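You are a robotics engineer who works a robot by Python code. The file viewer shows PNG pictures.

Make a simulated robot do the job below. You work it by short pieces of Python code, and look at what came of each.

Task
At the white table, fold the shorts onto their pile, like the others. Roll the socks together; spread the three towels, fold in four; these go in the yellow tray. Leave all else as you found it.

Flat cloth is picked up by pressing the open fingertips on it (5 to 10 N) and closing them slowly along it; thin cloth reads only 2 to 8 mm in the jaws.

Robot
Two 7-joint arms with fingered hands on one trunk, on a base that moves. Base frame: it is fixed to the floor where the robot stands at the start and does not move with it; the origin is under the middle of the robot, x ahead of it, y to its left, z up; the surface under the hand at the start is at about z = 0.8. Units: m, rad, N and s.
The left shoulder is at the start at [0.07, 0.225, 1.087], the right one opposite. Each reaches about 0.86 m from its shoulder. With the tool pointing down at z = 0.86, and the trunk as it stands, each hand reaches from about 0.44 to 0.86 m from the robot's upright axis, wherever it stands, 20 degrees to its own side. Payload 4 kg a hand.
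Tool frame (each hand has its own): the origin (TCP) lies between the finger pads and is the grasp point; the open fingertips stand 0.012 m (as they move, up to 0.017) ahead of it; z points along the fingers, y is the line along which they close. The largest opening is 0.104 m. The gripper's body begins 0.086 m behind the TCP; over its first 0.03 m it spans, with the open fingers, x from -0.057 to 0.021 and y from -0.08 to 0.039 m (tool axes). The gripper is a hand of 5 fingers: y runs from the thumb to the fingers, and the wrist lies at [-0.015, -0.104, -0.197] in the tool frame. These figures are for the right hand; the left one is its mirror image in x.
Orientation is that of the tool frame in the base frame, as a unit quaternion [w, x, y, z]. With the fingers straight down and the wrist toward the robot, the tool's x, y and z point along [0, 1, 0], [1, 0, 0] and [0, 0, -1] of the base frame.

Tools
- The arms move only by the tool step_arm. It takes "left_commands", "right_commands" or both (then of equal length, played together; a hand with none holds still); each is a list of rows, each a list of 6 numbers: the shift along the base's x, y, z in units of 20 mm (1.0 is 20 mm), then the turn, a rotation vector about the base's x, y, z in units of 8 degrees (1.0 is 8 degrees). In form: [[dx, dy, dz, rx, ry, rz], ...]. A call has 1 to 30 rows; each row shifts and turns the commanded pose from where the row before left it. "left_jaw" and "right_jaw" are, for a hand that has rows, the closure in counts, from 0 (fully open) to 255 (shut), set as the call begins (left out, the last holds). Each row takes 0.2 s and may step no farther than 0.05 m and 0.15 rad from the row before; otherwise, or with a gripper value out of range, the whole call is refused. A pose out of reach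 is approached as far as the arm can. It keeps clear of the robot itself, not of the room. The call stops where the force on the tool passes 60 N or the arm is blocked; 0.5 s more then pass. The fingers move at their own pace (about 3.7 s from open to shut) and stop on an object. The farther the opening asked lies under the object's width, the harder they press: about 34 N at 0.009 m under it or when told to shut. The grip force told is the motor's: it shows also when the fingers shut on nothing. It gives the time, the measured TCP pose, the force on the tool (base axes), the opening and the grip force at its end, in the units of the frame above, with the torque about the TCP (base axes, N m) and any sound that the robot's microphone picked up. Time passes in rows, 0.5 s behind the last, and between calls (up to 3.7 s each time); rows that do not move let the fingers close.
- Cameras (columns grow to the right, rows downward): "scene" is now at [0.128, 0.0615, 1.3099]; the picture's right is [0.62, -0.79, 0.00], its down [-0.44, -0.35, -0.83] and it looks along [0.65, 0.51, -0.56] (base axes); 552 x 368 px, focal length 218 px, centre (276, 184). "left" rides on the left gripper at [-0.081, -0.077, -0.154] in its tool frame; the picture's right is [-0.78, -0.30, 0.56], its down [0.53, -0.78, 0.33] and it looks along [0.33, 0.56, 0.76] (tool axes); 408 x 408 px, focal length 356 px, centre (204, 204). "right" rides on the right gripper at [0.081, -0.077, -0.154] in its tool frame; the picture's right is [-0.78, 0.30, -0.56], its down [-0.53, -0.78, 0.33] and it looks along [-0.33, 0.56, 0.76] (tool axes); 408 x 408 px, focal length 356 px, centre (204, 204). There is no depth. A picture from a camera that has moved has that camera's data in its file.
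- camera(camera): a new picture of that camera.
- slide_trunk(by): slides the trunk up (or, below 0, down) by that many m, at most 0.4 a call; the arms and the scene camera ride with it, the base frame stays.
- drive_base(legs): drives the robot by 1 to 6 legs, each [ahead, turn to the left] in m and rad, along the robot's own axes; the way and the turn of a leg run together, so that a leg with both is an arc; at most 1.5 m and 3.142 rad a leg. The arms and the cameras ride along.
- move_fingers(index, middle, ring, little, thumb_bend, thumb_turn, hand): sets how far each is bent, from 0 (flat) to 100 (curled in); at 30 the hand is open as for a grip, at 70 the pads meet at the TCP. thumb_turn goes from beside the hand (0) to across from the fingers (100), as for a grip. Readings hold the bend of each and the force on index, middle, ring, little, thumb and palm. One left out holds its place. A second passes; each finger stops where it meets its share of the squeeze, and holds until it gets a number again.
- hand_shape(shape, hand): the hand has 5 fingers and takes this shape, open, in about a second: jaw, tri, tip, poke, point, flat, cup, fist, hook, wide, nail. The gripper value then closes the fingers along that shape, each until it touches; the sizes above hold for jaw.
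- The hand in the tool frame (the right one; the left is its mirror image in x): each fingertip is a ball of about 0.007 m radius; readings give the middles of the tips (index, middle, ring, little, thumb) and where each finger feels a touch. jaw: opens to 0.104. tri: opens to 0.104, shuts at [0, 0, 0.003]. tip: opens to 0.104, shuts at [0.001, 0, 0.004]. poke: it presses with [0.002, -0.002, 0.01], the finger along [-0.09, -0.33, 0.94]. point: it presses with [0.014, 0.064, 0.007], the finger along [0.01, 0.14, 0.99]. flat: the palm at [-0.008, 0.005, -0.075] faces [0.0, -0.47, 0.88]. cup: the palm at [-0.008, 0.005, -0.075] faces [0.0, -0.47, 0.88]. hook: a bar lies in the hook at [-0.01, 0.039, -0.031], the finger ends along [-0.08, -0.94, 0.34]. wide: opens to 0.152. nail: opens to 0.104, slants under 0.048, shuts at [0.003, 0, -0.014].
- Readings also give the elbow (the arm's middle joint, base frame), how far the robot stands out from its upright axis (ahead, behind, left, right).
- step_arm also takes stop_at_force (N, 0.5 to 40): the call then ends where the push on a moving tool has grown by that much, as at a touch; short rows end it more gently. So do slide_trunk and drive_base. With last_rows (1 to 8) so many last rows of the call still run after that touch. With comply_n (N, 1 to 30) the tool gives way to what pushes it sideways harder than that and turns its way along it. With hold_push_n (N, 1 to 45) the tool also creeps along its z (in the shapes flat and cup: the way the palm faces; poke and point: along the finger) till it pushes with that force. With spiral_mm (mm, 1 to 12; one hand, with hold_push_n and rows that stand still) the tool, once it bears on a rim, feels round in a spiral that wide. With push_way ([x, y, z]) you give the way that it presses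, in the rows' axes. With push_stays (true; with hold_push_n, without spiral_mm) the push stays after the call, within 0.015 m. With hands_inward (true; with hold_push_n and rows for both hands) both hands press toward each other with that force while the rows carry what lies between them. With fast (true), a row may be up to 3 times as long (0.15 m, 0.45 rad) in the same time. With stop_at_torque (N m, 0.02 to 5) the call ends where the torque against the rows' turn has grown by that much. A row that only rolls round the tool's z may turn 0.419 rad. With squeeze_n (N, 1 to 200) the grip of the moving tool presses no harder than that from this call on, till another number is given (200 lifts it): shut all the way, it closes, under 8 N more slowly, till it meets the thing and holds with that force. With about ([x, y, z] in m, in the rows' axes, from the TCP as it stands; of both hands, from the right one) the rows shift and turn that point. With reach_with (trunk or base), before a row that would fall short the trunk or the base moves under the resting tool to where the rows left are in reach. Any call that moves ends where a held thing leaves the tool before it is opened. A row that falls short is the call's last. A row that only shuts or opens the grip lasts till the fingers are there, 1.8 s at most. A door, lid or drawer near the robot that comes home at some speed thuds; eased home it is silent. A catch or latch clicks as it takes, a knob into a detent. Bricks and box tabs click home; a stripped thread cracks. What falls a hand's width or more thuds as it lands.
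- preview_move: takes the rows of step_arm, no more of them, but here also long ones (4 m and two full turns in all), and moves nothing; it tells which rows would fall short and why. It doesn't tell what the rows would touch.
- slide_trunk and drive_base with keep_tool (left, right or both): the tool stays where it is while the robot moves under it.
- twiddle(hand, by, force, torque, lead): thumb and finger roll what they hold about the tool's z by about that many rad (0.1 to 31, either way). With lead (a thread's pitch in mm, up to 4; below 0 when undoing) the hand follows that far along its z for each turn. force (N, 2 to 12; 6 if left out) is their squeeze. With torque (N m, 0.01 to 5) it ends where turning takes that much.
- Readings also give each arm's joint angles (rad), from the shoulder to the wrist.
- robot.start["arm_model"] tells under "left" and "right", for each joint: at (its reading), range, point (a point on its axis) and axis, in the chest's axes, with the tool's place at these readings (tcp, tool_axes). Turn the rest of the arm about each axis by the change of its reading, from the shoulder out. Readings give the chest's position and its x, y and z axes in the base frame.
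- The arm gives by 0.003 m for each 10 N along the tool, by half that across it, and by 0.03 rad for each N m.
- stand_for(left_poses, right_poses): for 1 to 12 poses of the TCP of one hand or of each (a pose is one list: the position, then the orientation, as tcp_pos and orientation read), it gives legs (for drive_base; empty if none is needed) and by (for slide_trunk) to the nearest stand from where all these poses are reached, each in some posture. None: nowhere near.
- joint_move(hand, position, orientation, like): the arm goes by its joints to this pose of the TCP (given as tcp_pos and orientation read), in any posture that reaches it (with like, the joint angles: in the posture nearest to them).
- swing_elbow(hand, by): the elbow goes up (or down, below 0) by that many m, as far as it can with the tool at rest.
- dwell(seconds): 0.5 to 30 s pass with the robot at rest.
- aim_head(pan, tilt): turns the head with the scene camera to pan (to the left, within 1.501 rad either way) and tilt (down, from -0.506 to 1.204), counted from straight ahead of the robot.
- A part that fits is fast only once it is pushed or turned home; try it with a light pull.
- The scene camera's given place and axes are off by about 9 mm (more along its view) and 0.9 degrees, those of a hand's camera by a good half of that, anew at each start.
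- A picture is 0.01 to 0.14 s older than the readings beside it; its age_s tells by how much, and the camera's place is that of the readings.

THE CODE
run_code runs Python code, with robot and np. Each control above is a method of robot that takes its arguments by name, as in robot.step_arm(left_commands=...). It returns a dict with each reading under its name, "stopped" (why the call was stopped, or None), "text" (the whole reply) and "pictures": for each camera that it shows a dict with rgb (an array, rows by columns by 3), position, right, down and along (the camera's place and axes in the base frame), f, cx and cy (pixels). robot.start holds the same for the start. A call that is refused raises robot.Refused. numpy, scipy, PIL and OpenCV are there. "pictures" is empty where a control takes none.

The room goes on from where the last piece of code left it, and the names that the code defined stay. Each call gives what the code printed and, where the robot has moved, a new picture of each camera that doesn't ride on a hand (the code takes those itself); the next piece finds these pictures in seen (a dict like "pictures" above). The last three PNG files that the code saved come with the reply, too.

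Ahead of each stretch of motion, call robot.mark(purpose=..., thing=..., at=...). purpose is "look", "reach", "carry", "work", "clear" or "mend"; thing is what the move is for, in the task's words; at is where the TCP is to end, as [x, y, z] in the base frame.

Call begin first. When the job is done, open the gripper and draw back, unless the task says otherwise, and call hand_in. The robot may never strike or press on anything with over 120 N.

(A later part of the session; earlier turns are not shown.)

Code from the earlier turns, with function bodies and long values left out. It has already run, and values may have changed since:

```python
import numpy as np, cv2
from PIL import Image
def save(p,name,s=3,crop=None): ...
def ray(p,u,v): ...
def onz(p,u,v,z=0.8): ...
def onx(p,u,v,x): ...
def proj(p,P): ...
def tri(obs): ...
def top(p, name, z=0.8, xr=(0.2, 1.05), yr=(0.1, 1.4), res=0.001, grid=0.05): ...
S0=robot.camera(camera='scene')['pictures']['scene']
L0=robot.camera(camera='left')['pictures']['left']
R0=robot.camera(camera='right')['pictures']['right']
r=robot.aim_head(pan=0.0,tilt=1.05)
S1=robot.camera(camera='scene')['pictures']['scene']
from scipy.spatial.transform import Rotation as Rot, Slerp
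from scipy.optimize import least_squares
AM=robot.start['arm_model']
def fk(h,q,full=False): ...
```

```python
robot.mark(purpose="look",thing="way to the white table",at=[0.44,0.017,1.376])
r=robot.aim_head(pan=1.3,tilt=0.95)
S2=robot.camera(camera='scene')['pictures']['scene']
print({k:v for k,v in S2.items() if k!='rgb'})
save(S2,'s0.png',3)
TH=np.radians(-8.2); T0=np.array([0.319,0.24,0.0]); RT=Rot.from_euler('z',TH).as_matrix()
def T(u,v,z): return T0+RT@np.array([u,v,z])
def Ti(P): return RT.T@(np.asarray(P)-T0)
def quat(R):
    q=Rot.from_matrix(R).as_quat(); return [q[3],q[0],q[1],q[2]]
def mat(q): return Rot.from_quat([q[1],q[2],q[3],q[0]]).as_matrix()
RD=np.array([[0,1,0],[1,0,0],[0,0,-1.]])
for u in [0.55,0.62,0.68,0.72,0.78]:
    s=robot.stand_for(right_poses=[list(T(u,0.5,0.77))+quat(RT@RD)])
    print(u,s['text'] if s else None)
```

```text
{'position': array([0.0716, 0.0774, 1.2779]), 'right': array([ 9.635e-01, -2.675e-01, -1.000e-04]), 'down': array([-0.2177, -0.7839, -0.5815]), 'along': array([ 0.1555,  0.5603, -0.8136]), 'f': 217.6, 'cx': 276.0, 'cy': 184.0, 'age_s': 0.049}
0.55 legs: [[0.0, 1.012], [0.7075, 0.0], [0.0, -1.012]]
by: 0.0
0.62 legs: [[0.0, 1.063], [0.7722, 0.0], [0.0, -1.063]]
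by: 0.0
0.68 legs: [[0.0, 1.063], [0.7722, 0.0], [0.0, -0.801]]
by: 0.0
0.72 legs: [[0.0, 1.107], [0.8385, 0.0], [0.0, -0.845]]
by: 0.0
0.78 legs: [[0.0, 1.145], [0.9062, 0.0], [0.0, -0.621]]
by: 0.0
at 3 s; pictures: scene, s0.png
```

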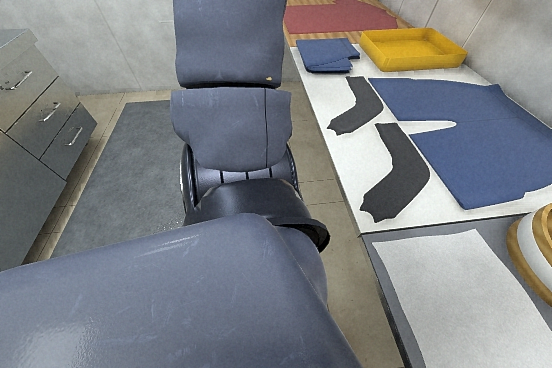

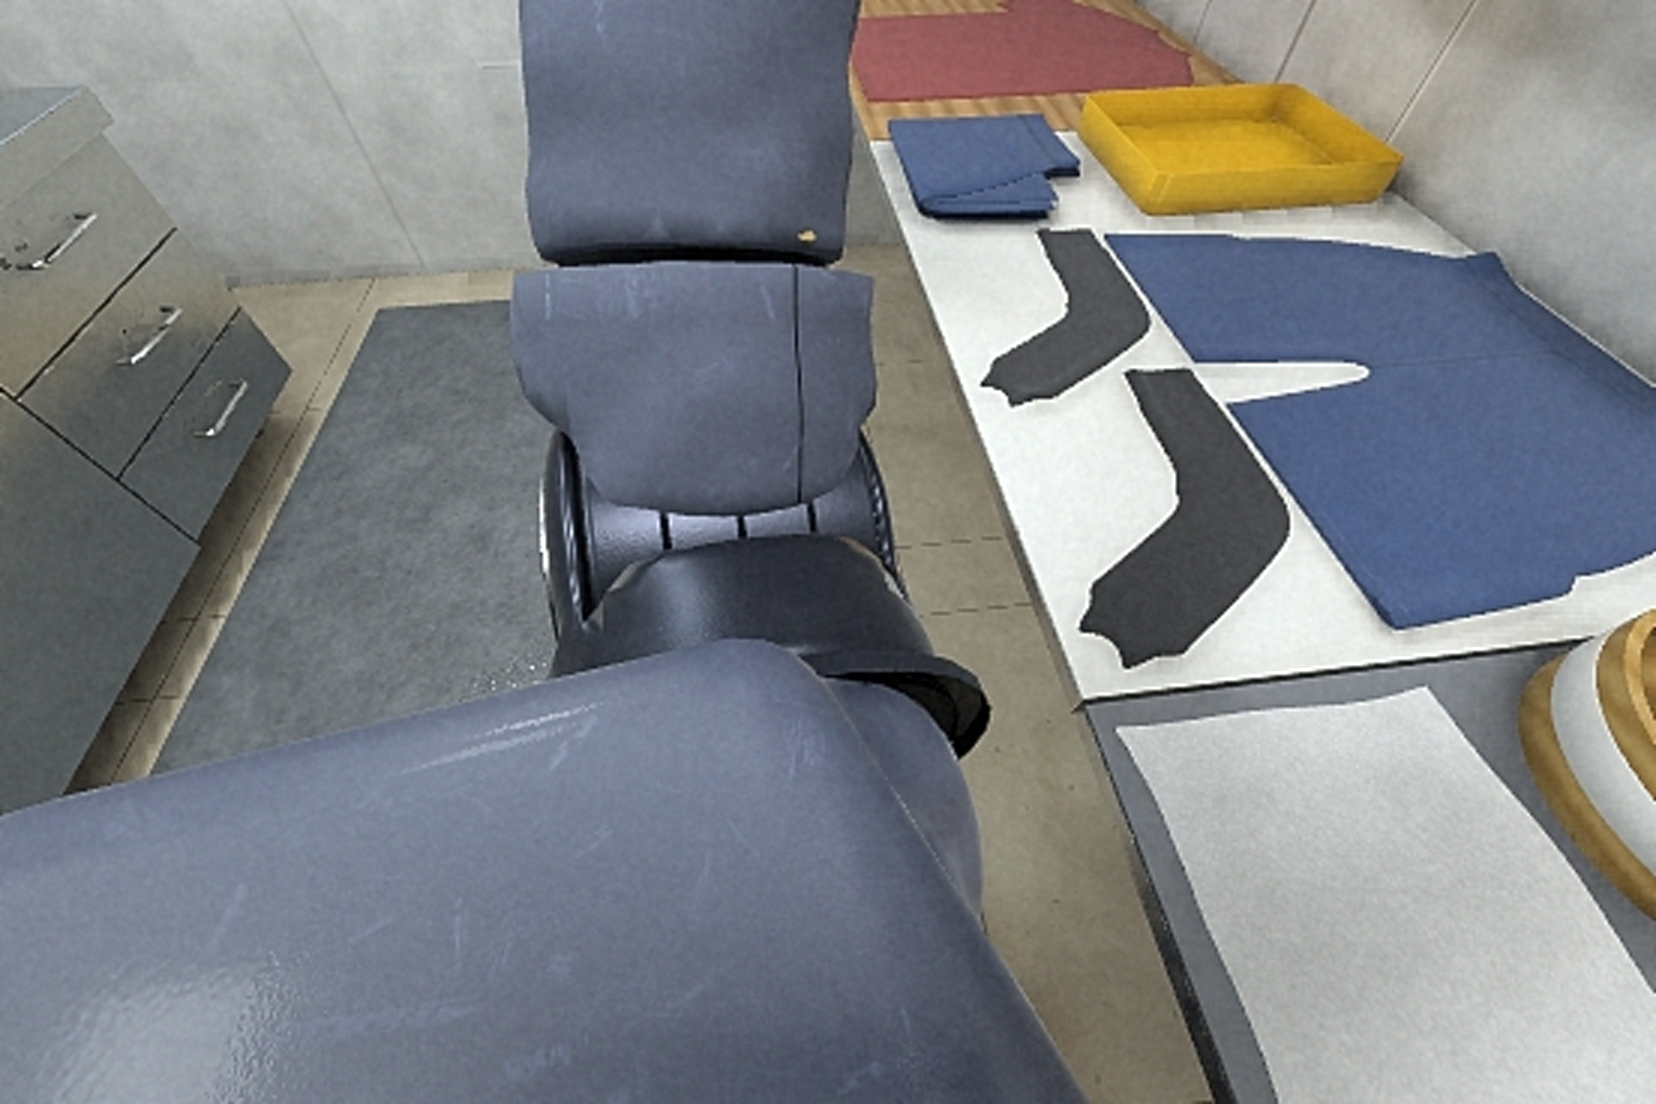

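```python
for a,b,z in [(290,370,0.1),(200,545,0.1),(70,795,0.1),(85,88,0.88),(380,308,0),(150,775,0),(230,285,0),(880,245,0)]:
    print(a,b,Ti(onz(S2,a/3,b/3,z)).round(3))
save(S2,'s1.png',12,crop=(285,25,385,85))
print(tri([(S0,406/3,486/3),(S2,870/3,140/3)]))
print(tri([(S0,421/3,465/3),(S2,889/3,121/3)]))
print(tri([(S0,568/3,426/3),(S2,1042/3,114/3)]))
print(tri([(S0,808/3,604/3),(S1,333/3,356/3),(S2,1227/3,404/3),(L0,607/2,483/2)]))
print(tri([(S0,993/3,727/3),(S1,603/3,385/3),(S2,1394/3,629/3)]))
```

```text
290 370 [-1.514  1.443  0.1  ]
200 545 [-1.504  0.837  0.1  ]
70 795 [-1.498  0.289  0.1  ]
85 88 [-1.197  1.092  0.88 ]
380 308 [-1.439  1.874  0.   ]
150 775 [-1.474  0.351  0.   ]
230 285 [-1.98   2.076  0.   ]
880 245 [0.256 2.042 0.   ]
(array([0.40860313, 1.06438706, 0.85428377]), [array([0.2, 0.2]), array([-0.1, -0.3])])
(array([0.4458613 , 1.09105116, 0.86530677]), [array([0.2, 0.2]), array([-0.1, -0.3])])
(array([0.64485945, 1.00459341, 0.88474308]), [array([0., 0.]), array([-0., -0.])])
(array([0.64467672, 0.50363669, 0.77804065]), [array([-0.3, -2.6]), array([ 5.7, -1.3]), array([-3.2, -0.5]), array([1.5, 2.8])])
(array([0.50133939, 0.18192495, 0.88281283]), [array([-0.5,  0.3]), array([-0.2, -1.3]), array([-0.6,  0.8])])
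at 3 s; pictures: s1.png
```

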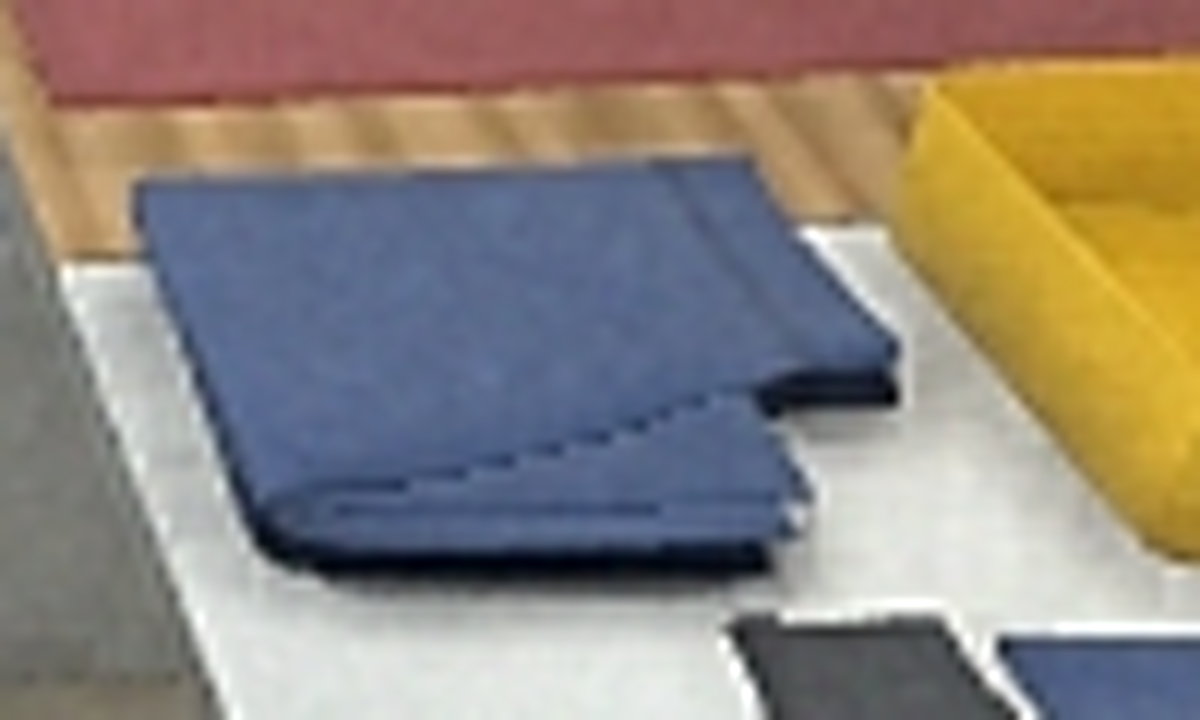

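```python
robot.mark(purpose="look",thing="shorts",at=[0.44,0.017,1.376])
r=robot.aim_head(pan=-0.4,tilt=0.9)
S3=robot.camera(camera='scene')['pictures']['scene']
print({k:v for k,v in S3.items() if k!='rgb'})
save(S3,'s0.png',6,crop=(130,250,370,368)); save(S1,'s1.png',6,crop=(160,230,400,348))
```

```text
{'position': array([ 0.1269, -0.0323,  1.2818]), 'right': array([-3.893e-01, -9.211e-01,  2.000e-04]), 'down': array([-0.7227,  0.3053, -0.62  ]), 'along': array([ 0.5711, -0.2415, -0.7846]), 'f': 217.6, 'cx': 276.0, 'cy': 184.0, 'age_s': 0.049}
at 5 s; pictures: scene, s0.png, s1.png
```

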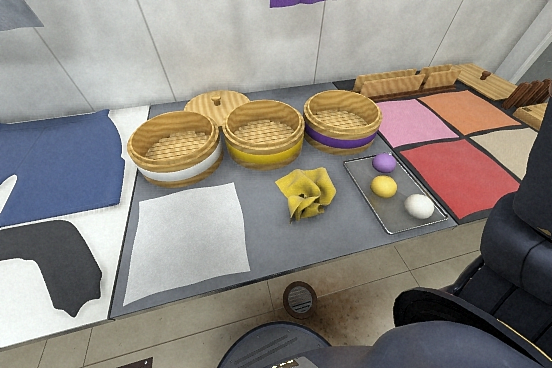

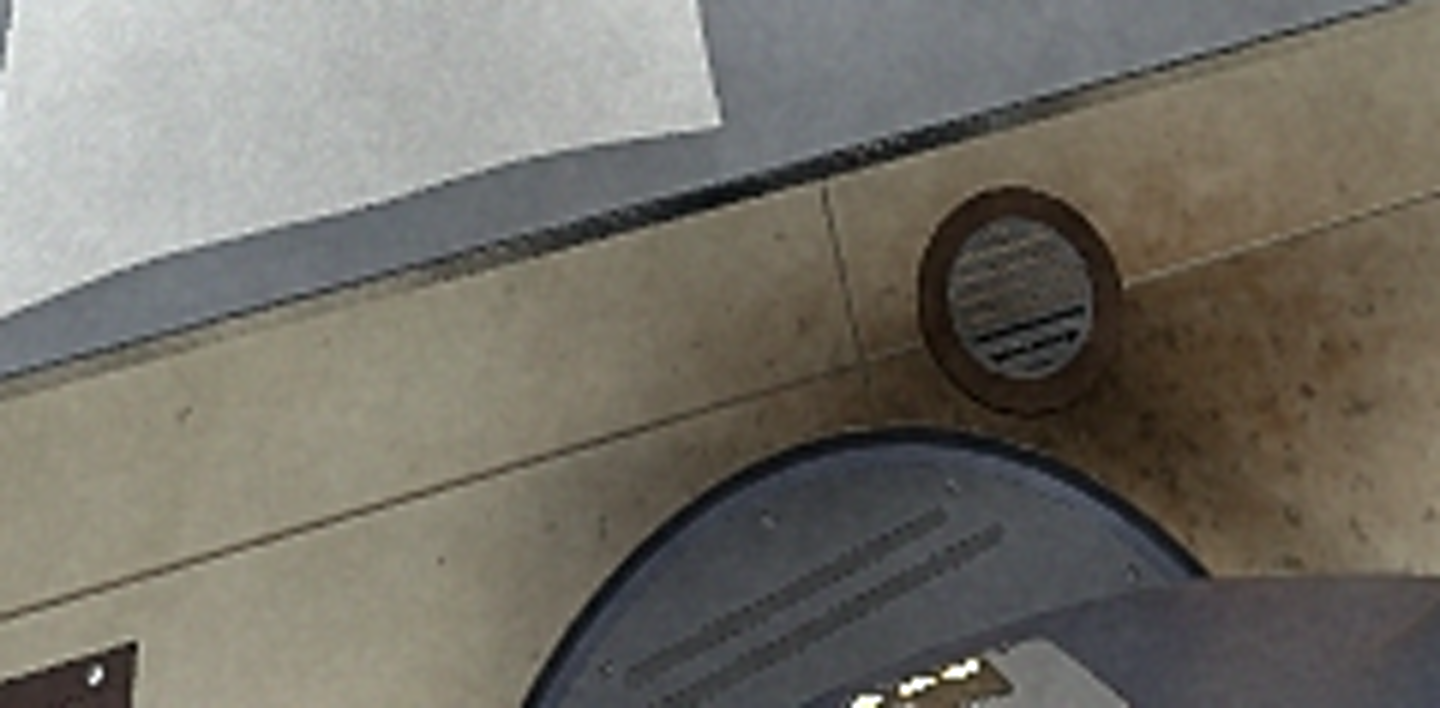

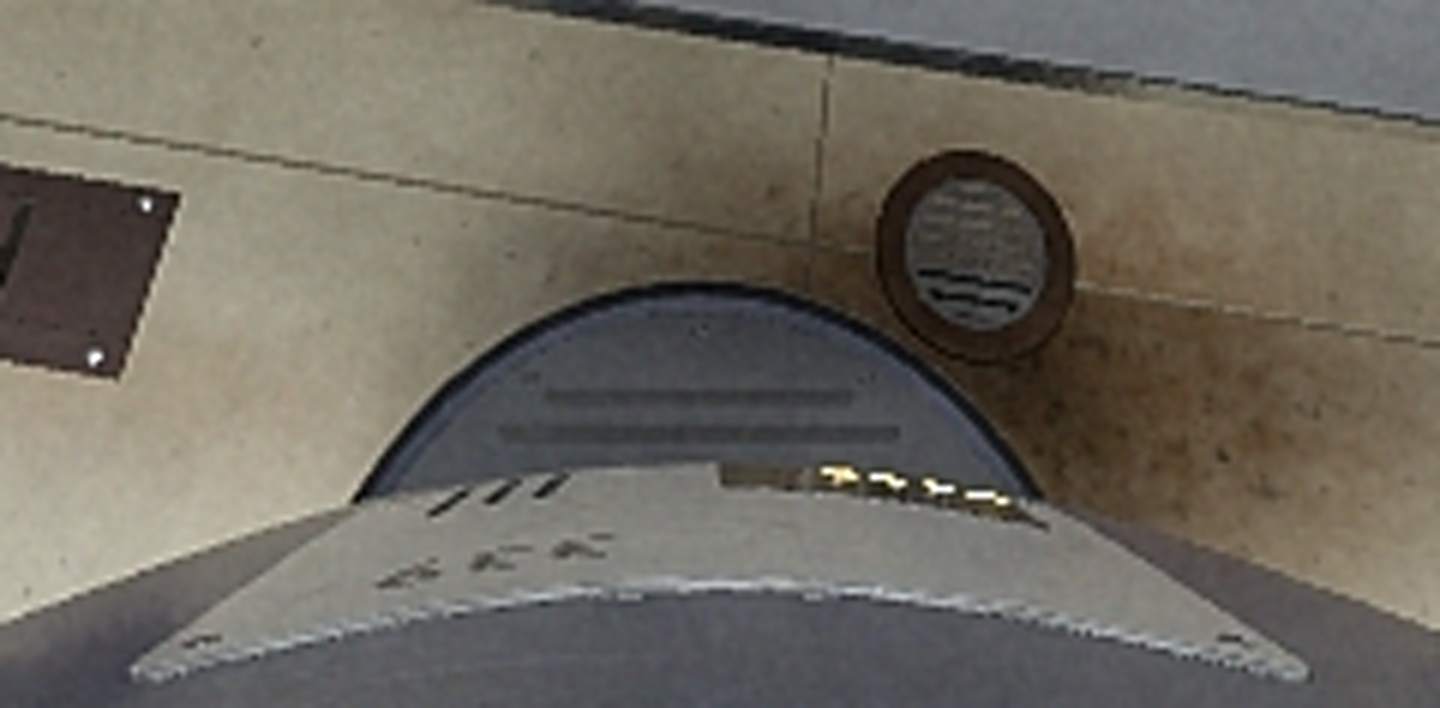

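```python
print(tri([(S1,160+700/6,230+330/6),(S3,130+768/6,250+520/6)]),tri([(S1,160+977/6,230+255/6),(S3,130+1020/6,250+298/6)]))
ST=r
def pose(h,r=None):
    r=r or ST
    return np.array(r[h+'_tcp_pos']),mat(r[h+'_orientation'])
def rows_between(P0,R0,P1,R1):
    return list((P1-P0)/0.02)+list(Rot.from_matrix(R1@R0.T).as_rotvec()/np.radians(8))
def frame(z,y):
    z=np.array(z,float);z/=np.linalg.norm(z);y=np.array(y,float);y=y-z*(y@z);y/=np.linalg.norm(y)
    return np.stack([np.cross(y,z),y,z],1)
P,R=pose('right')
for az in [-35]:
    d=np.array([np.cos(np.radians(az)),np.sin(np.radians(az)),0])
    R1=frame(-d*0.6+np.array([0,0,-0.8]),-d)
    pts=[(P,R),(np.array([0.45,-0.25,0.95]),RD)]+[(d*rad+[0,0,0.74],R1) for rad in [0.35,0.3,0.26,0.23,0.2,0.18,0.16,0.14]]
    rows=[rows_between(*a,*b) for a,b in zip(pts[:-1],pts[1:])]
    print(robot.preview_move(right_commands=rows)['text'])
```

```text
(array([ 0.18661518, -0.00175941,  0.51823545]), [array([-0. , -0.2]), array([0.1, 0.2])]) (array([ 0.24292637, -0.17928762,  0.37657603]), [array([-0.1, -0.3]), array([0.1, 0.2])])
right hand would fall short: row 2, 3, 4, 5, 6, 7, 8, 9 (row 2: joint 7 at its end (1 is at the shoulder); short by 0.196 m and 1.868 rad; another posture of the arm reaches the last pose; with reach_with the robot looks for a place from which the rows are in reach)
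right fingertips at the last pose, as now bent (base frame): [[0.071, -0.058, 0.773], [0.08, -0.043, 0.772], [0.092, -0.031, 0.776], [0.111, -0.026, 0.789], [0.152, -0.107, 0.703]]
at 5 s; pictures: scene
```

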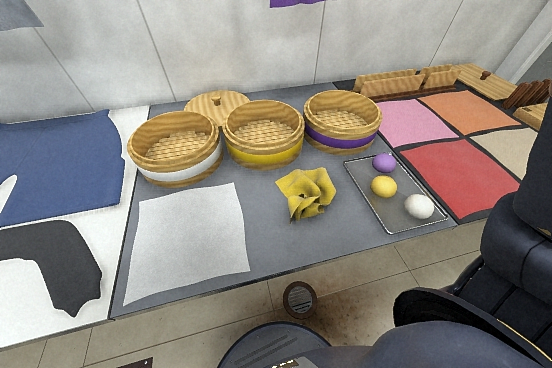

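```python
def base(r=None):
    r=r or ST; return np.array(r['robot x, y, heading'])
def wrap(a): return (a+np.pi)%(2*np.pi)-np.pi
def baseT(r=None):
    b=base(r); t=Ti([b[0],b[1],0]); return np.round([t[0],t[1],np.degrees(wrap(b[2]-TH))],3)
def legs_to(u,v,hd,back=False):
    b=base(); g=T(u,v,0); d=g[:2]-b[:2]; a=np.arctan2(d[1],d[0]); L=np.linalg.norm(d)
    if back: a=wrap(a+np.pi); L=-L
    return [[0,float(wrap(a-b[2]))],[float(L),0],[0,float(wrap(np.radians(hd)+TH-a))]]
legs=legs_to(-0.17,0.42,33); print(legs)
robot.mark(purpose="reach",thing="shorts",at=list(T(0.67,0.59,0.77)))
ST=robot.drive_base(legs=legs); print(ST['text']); print(baseT())
def cam(c): return robot.camera(camera=c)['pictures'][c]
S4,L4,R4=cam('scene'),cam('left'),cam('right')
save(S4,'s0.png',3);save(L4,'left.png',2);save(R4,'right.png',2)
```

```text
[[0, 1.273183918719523], [0.7089353248407263, 0], [0, -0.838342264224929]]
clock: 15.3
left_tcp_pos: [0.3969, 1.2442, 1.4263]
left_orientation: [-0.003, 0.541, 0.841, 0.001]
left_force: [-1.5, -1.6, 0.0]
left_ft_torque: [0.11, -0.26, 0.01]
left_grip_width: 0.1038
left_grasp_force: 0.0
left_shape: jaw
left_bend: [30.0, 30.0, 30.0, 30.0, 30.0, 97.0]
left_finger forces: [0.1, 0.1, 0.1, 0.1, 0.1, 0.1]
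left_fingertips: [[-0.0057, 0.0585, 0.003], [0.0108, 0.0582, 0.0042], [0.0278, 0.06, 0.0005], [0.043, 0.0572, -0.0194], [0.0003, -0.0589, 0.0016]]
left_joint angles: [-0.183, 2.56, 0.735, 0.592, 2.203, -1.883, -0.15]
left_elbow: [0.172, 1.101, 1.363]
right_tcp_pos: [0.6107, 0.8778, 1.3756]
right_orientation: [-0.003, 0.541, 0.841, 0.001]
right_force: [-0.7, 0.3, 1.7]
right_ft_torque: [-0.09, -0.08, -0.05]
right_grip_width: 0.1038
right_grasp_force: 0.0
right_shape: jaw
right_bend: [30.0, 30.0, 30.0, 30.0, 30.0, 97.0]
right_finger forces: [0.0, 0.0, 0.1, 0.0, 0.0, 0.0]
right_fingertips: [[0.0059, 0.0582, 0.0036], [-0.0109, 0.0595, 0.0037], [-0.0278, 0.0585, -0.0003], [-0.0429, 0.0562, -0.0188], [0.0004, -0.0593, 0.002]]
right_joint angles: [2.686, 0.016, -1.709, 0.845, -1.129, 1.791, -2.297]
right_elbow: [0.498, 0.585, 1.382]
trunk travel left (down, up): [-0.582, 0.358]
robot x, y, heading: [0.2141, 0.6851, 0.425]
stands out: [0.52, 0.27, 0.49, 0.31]
chest position: [0.2114, 0.6783, 1.0882]
chest axes: [[0.9097, 0.4153, 0.0035], [-0.4154, 0.9096, 0.0058], [-0.0007, -0.0067, 1.0]]
head pan, tilt: [-0.4, 0.902]
[-0.167  0.426 32.551]
at 15 s; pictures: scene, s0.png, left.png, right.png
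```

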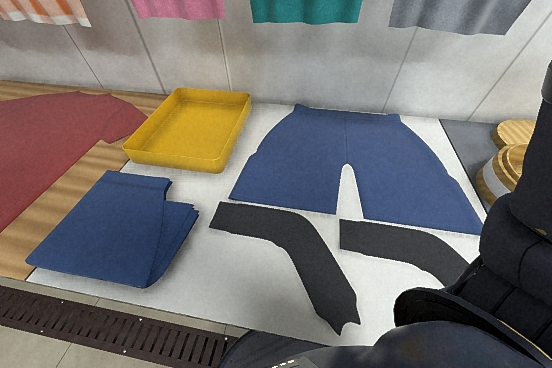

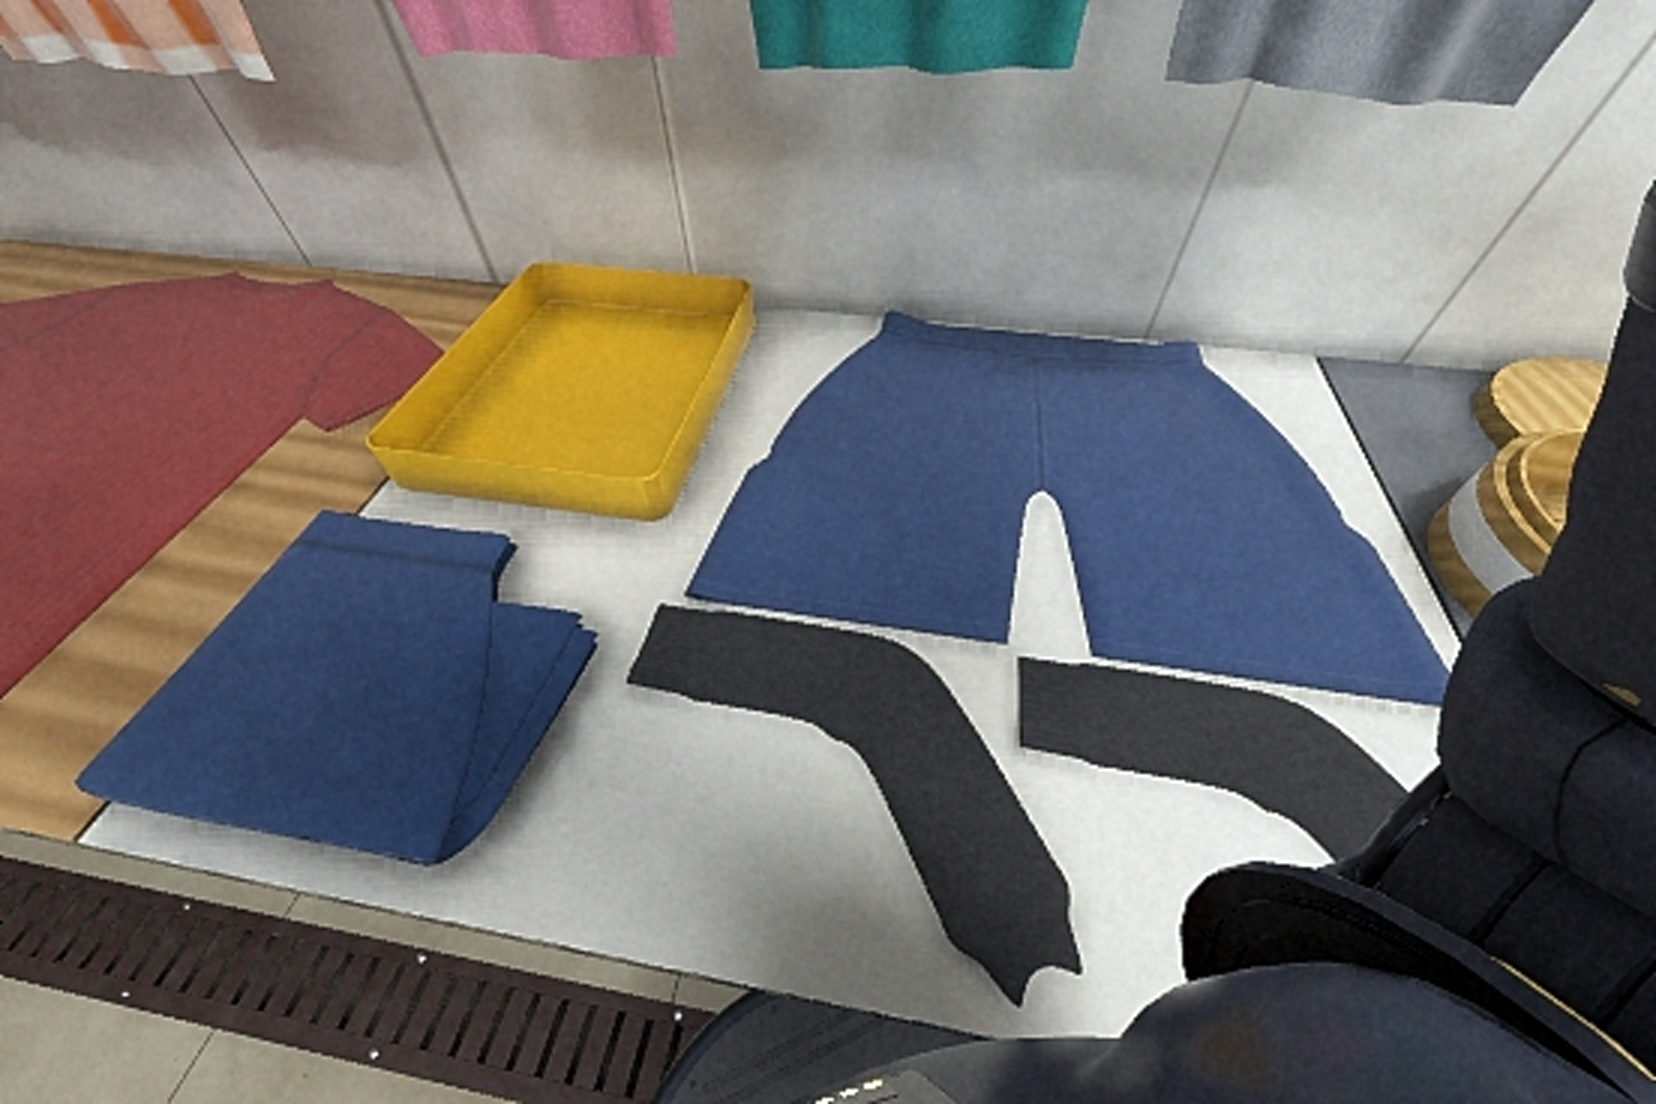

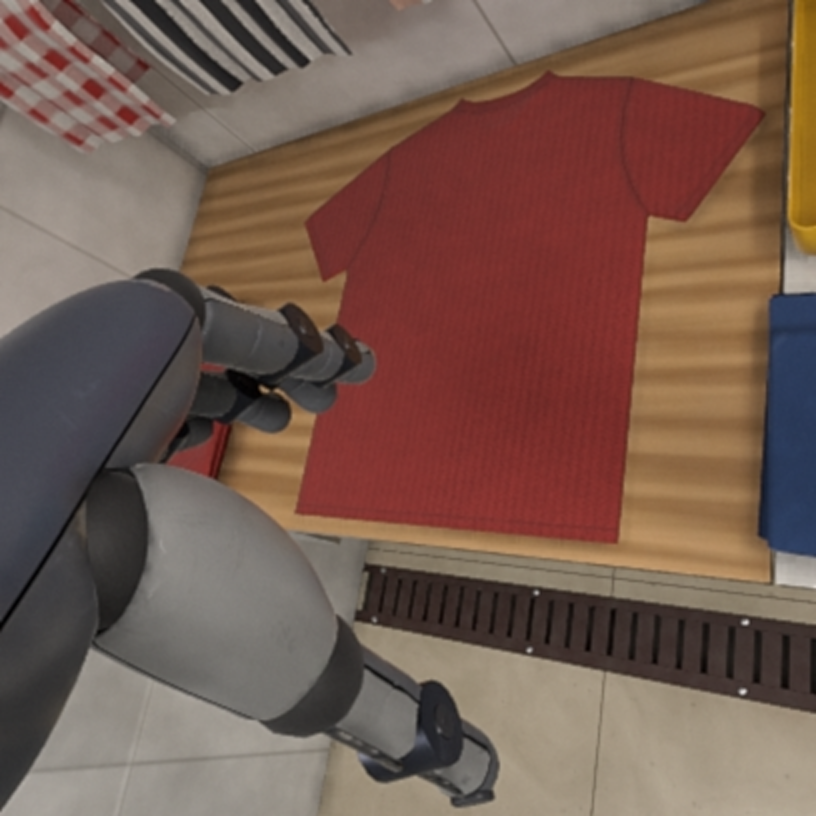

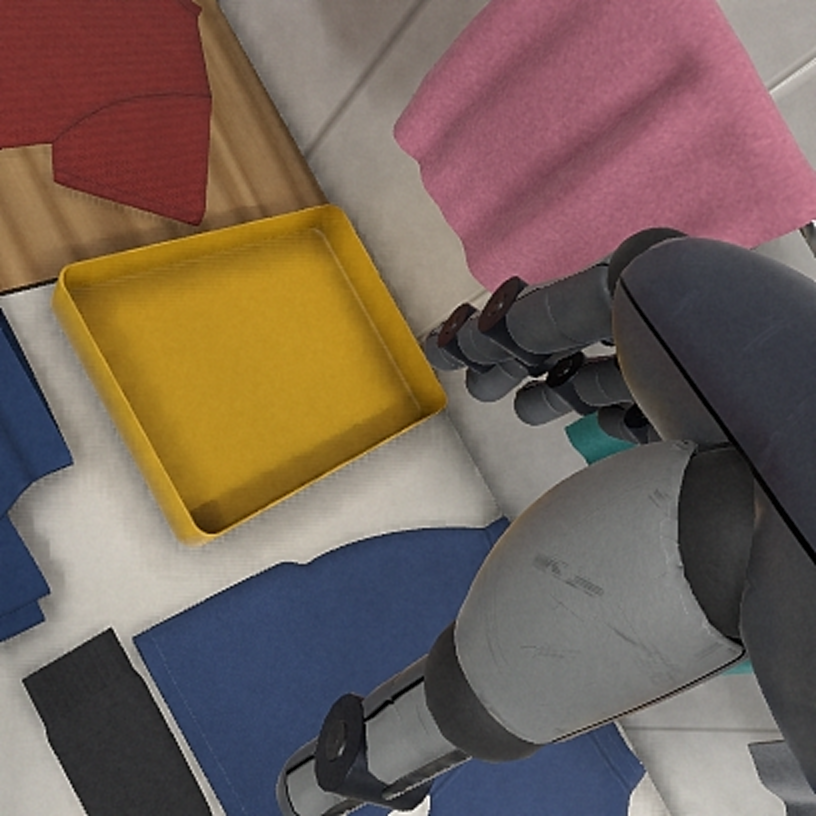

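```python
V={'S0':(S0,'scene',3),'S1':(S1,'scene',3),'S2':(S2,'scene',3),'S4':(S4,'scene',3),'L0':(L0,'left',2),'L4':(L4,'left',2),'R0':(R0,'right',2),'R4':(R4,'right',2)}
OB={
'A':(1,dict(S0=(659,503),S1=(15,317),S2=(1104,235),S4=(687,596),L0=(364,577),R4=(134,637))),
'B':(1,dict(S0=(769,579),S1=(270,349),S2=(1193,361),S4=(1006,643),L0=(550,505))),
'C':(1,dict(S0=(808,604),S1=(333,356),S2=(1227,404),S4=(1092,655),L0=(607,483))),
'D':(1,dict(S0=(993,727),S1=(603,385),S2=(1394,629))),
'E':(1,dict(S0=(887,540),S1=(392,239),S2=(1368,372),S4=(1042,491),L0=(537,361))),
'F':(1,dict(S0=(645,503),S2=(1089,230),S4=(662,604),L0=(356,593),R4=(111,628))),
'G':(1,dict(S0=(598,516),S2=(1038,231),S4=(627,682),R4=(23,679))),
'H':(1,dict(S0=(767,586),S1=(264,358),S2=(1189,370),S4=(1018,658),L0=(562,511))),
'I':(1,dict(S0=(718,609),S1=(219,411),S2=(1126,372),S4=(1021,745),L0=(581,575))),
'J':(1,dict(S0=(1208,555),S1=(738,128),S4=(1315,357),L0=(708,63),R0=(241,162))),
'K':(1,dict(S0=(808,945),S1=(527,650),S2=(1084,698))),
'M':(1,dict(S0=(406,486),S2=(870,140),S4=(77,841),L4=(775,581))),
'N':(0,dict(S0=(594,674),S1=(97,568),S2=(980,385),S4=(1019,1007),L0=(626,734))),
'O':(0,dict(S0=(634,683),S2=(1013,406),S4=(1081,974),L0=(653,701))),
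'sl1':(1,dict(S4=(329,432),L4=(686,221),R4=(54,182))),
'sl2':(1,dict(L4=(765,114),R4=(201,226))),
'sl3':(1,dict(S4=(306,418),L4=(648,215),R4=(52,143))),
'waistR':(0,dict(S0=(1108,513),S1=(632,116),S4=(1198,343),L0=(604,126),R0=(150,74))),
'waistL':(0,dict(S0=(914,438),S1=(360,89),S4=(889,311),L0=(377,262))),
'cloth':(1,dict(S0=(1339,961),S1=(913,421),R0=(186,601))),
'greyL':(0,dict(S0=(975,297),S4=(1167,79),L0=(390,140))),
'greyR':(0,dict(S0=(1159,338),S4=(1517,104))),
'tealL':(0,dict(S0=(805,269),S4=(759,68),R4=(566,428))),
'tealR':(0,dict(S0=(927,285),S4=(1074,67),L0=(330,178))),
'pinkR':(0,dict(S0=(777,256),S4=(676,54))),
'pinkL':(0,dict(S0=(695,248),S4=(419,54),R4=(394,133))),
'pileFL':(0,dict(S4=(322,511),S0=(568,426),S2=(1042,114),L4=(771,295))),
'pileNL':(0,dict(S4=(76,780),S0=(421,465),S2=(889,121),L4=(759,535))),
'pileFR':(0,dict(S4=(510,536),S0=(615,455),S2=(1078,160),R4=(72,464))),
}
def corr(p,x):
    B=np.stack([p['right'],p['down'],p['along']],1); B2=B@Rot.from_rotvec(x[:3]).as_matrix()
    q=dict(p); q['position']=np.array(p['position'])+B@x[3:6]; q['right'],q['down'],q['along']=B2.T
    return q
names=list(OB); CI={'scene':0,'left':1,'right':2}
def res(x):
    out=[]; vs={k:corr(p,x[6*CI[c]:6*CI[c]+6]) for k,(p,c,s) in V.items()}
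    for i,n in enumerate(names):
        X=x[19+3*i:22+3*i]; f,ob=OB[n]
        for k,uv in ob.items(): out+=list((proj(vs[k],X)[0]-np.array(uv)/V[k][2])/0.6)
        if f: out.append((X[2]-x[18])/0.003)
    for c,s in zip(range(3),[1,0.6,0.6]):
        out+=list(x[6*c:6*c+3]/(0.01*s))+list(x[6*c+3:6*c+6]/(0.007*s))
    return np.array(out)
x0=np.r_[np.zeros(18),0.76,np.concatenate([tri([(V[k][0],uv[0]/V[k][2],uv[1]/V[k][2]) for k,uv in OB[n][1].items()])[0] for n in names])]
sol=least_squares(res,x0,loss='soft_l1'); x=sol.x
print('rms',np.sqrt(np.mean(res(x)**2)),'zt',x[18]); print(x[:18].reshape(3,6).round(4))
CAL={c:x[6*i:6*i+6] for c,i in CI.items()}
for i,n in enumerate(names): print(n,x[19+3*i:22+3*i].round(3),Ti(x[19+3*i:22+3*i]).round(3))
```

```text
rms 0.7072082856351399 zt 0.8019391512396783
[[ 0.0182  0.0035  0.0026 -0.0048 -0.0011  0.0105]
 [-0.006   0.0019  0.001   0.0076  0.0033 -0.0045]
 [-0.0034 -0.0002 -0.0047 -0.0015  0.0048  0.014 ]]
A [0.683 0.842 0.804] [0.275 0.648 0.804]
B [0.64  0.566 0.802] [0.272 0.368 0.802]
C [0.63  0.495 0.802] [0.272 0.296 0.802]
D [0.589 0.218 0.803] [0.27  0.017 0.803]
E [0.821 0.501 0.801] [0.46  0.329 0.801]
F [0.673 0.862 0.802] [0.261 0.667 0.802]
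G [0.595 0.875 0.806] [0.183 0.668 0.806]
H [0.626 0.557 0.803] [0.258 0.358 0.803]
I [0.55  0.568 0.806] [0.182 0.357 0.806]
J [1.06  0.121 0.802] [ 0.75  -0.012  0.802]
K [0.316 0.232 0.801] [-0.002 -0.008  0.801]
M [0.467 1.233 0.801] [0.005 1.003 0.801]
N [0.388 0.595 0.802] [0.018 0.361 0.802]
O [0.406 0.554 0.802] [0.041 0.324 0.802]
sl1 [0.898 1.278 0.802] [0.425 1.11  0.802]
sl2 [1.019 1.176 0.8  ] [0.559 1.026 0.8  ]
sl3 [0.925 1.322 0.799] [0.446 1.157 0.799]
waistR [1.076 0.264 0.81 ] [0.745 0.132 0.81 ]
waistL [1.139 0.647 0.813] [0.753 0.52  0.813]
cloth [ 0.543 -0.076  0.801] [ 0.267 -0.281  0.801]
greyL [0.94  0.465 1.12 ] [0.582 0.311 1.12 ]
greyR [0.902 0.227 1.116] [0.579 0.07  1.116]
tealL [0.981 0.777 1.118] [0.579 0.626 1.118]
tealR [0.943 0.537 1.128] [0.576 0.383 1.128]
pinkR [0.987 0.844 1.126] [0.575 0.693 1.126]
pinkL [1.019 1.07  1.118] [0.574 0.922 1.118]
pileFL [0.76  1.197 0.824] [0.3   1.01  0.824]
pileNL [0.503 1.239 0.824] [0.039 1.015 0.824]
pileFR [0.725 1.005 0.83 ] [0.293 0.815 0.83 ]
at 15 s; pictures: none, as the robot has not moved
```

```python
TH=np.radians(-8.55); T0=np.array([0.316,0.232,0.0]); RT=Rot.from_euler('z',TH).as_matrix(); ZT=0.802
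def cam(c):
    p=robot.camera(camera=c)['pictures'][c]; return corr(p,CAL[c])
def top(p,name,z=None,ur=(-0.05,0.8),vr=(-0.05,1.1),res=0.0008,grid=0.05,gam=1.0):
    z=ZT if z is None else z
    us=np.arange(ur[1],ur[0],-res); vs=np.arange(vr[1],vr[0],-res)
    U,Vv=np.meshgrid(us,vs,indexing='ij')
    P=np.stack([U,Vv,np.full_like(U,z)],-1)@RT.T+T0
    uv,zz=proj(p,P); uv[zz<=0]=-10
    src=p['rgb'] if gam==1 else (255*(p['rgb']/255.)**gam).astype(np.uint8)
    im=np.ascontiguousarray(cv2.remap(src,(uv[...,0]-0.5).astype(np.float32),(uv[...,1]-0.5).astype(np.float32),cv2.INTER_CUBIC))
    if grid:
        ov=im.copy(); gu=np.arange(np.ceil(ur[0]/grid)*grid,ur[1],grid); gv=np.arange(np.ceil(vr[0]/grid)*grid,vr[1],grid)
        for a in gu: r=int(round((ur[1]-a)/res)); cv2.line(ov,(0,r),(im.shape[1],r),(255,0,0),1)
        for b in gv: c=int(round((vr[1]-b)/res)); cv2.line(ov,(c,0),(c,im.shape[0]),(255,0,0),1)
        im=cv2.addWeighted(ov,0.3,im,0.7,0)
        for a in gu: r=int(round((ur[1]-a)/res)); cv2.putText(im,'%.2f'%a,(2,r+4),0,0.5,(255,30,30),1)
        for b in gv: c=int(round((vr[1]-b)/res)); cv2.putText(im,'%.2f'%b,(c-17,14),0,0.5,(255,30,30),1)
    if name: Image.fromarray(im).save(name)
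    return im
S4c=corr(S4,CAL['scene']);L0c=corr(L0,CAL['left'])
top(S4c,'t0.png');top(L0c,'t1.png');top(S4c,'t2.png',z=0.827,ur=(-0.02,0.35),vr=(0.65,1.08),res=0.0005,gam=0.6)
print(baseT())
```

```text
[-0.168  0.433 32.901]
at 15 s; pictures: t0.png, t1.png, t2.png
```

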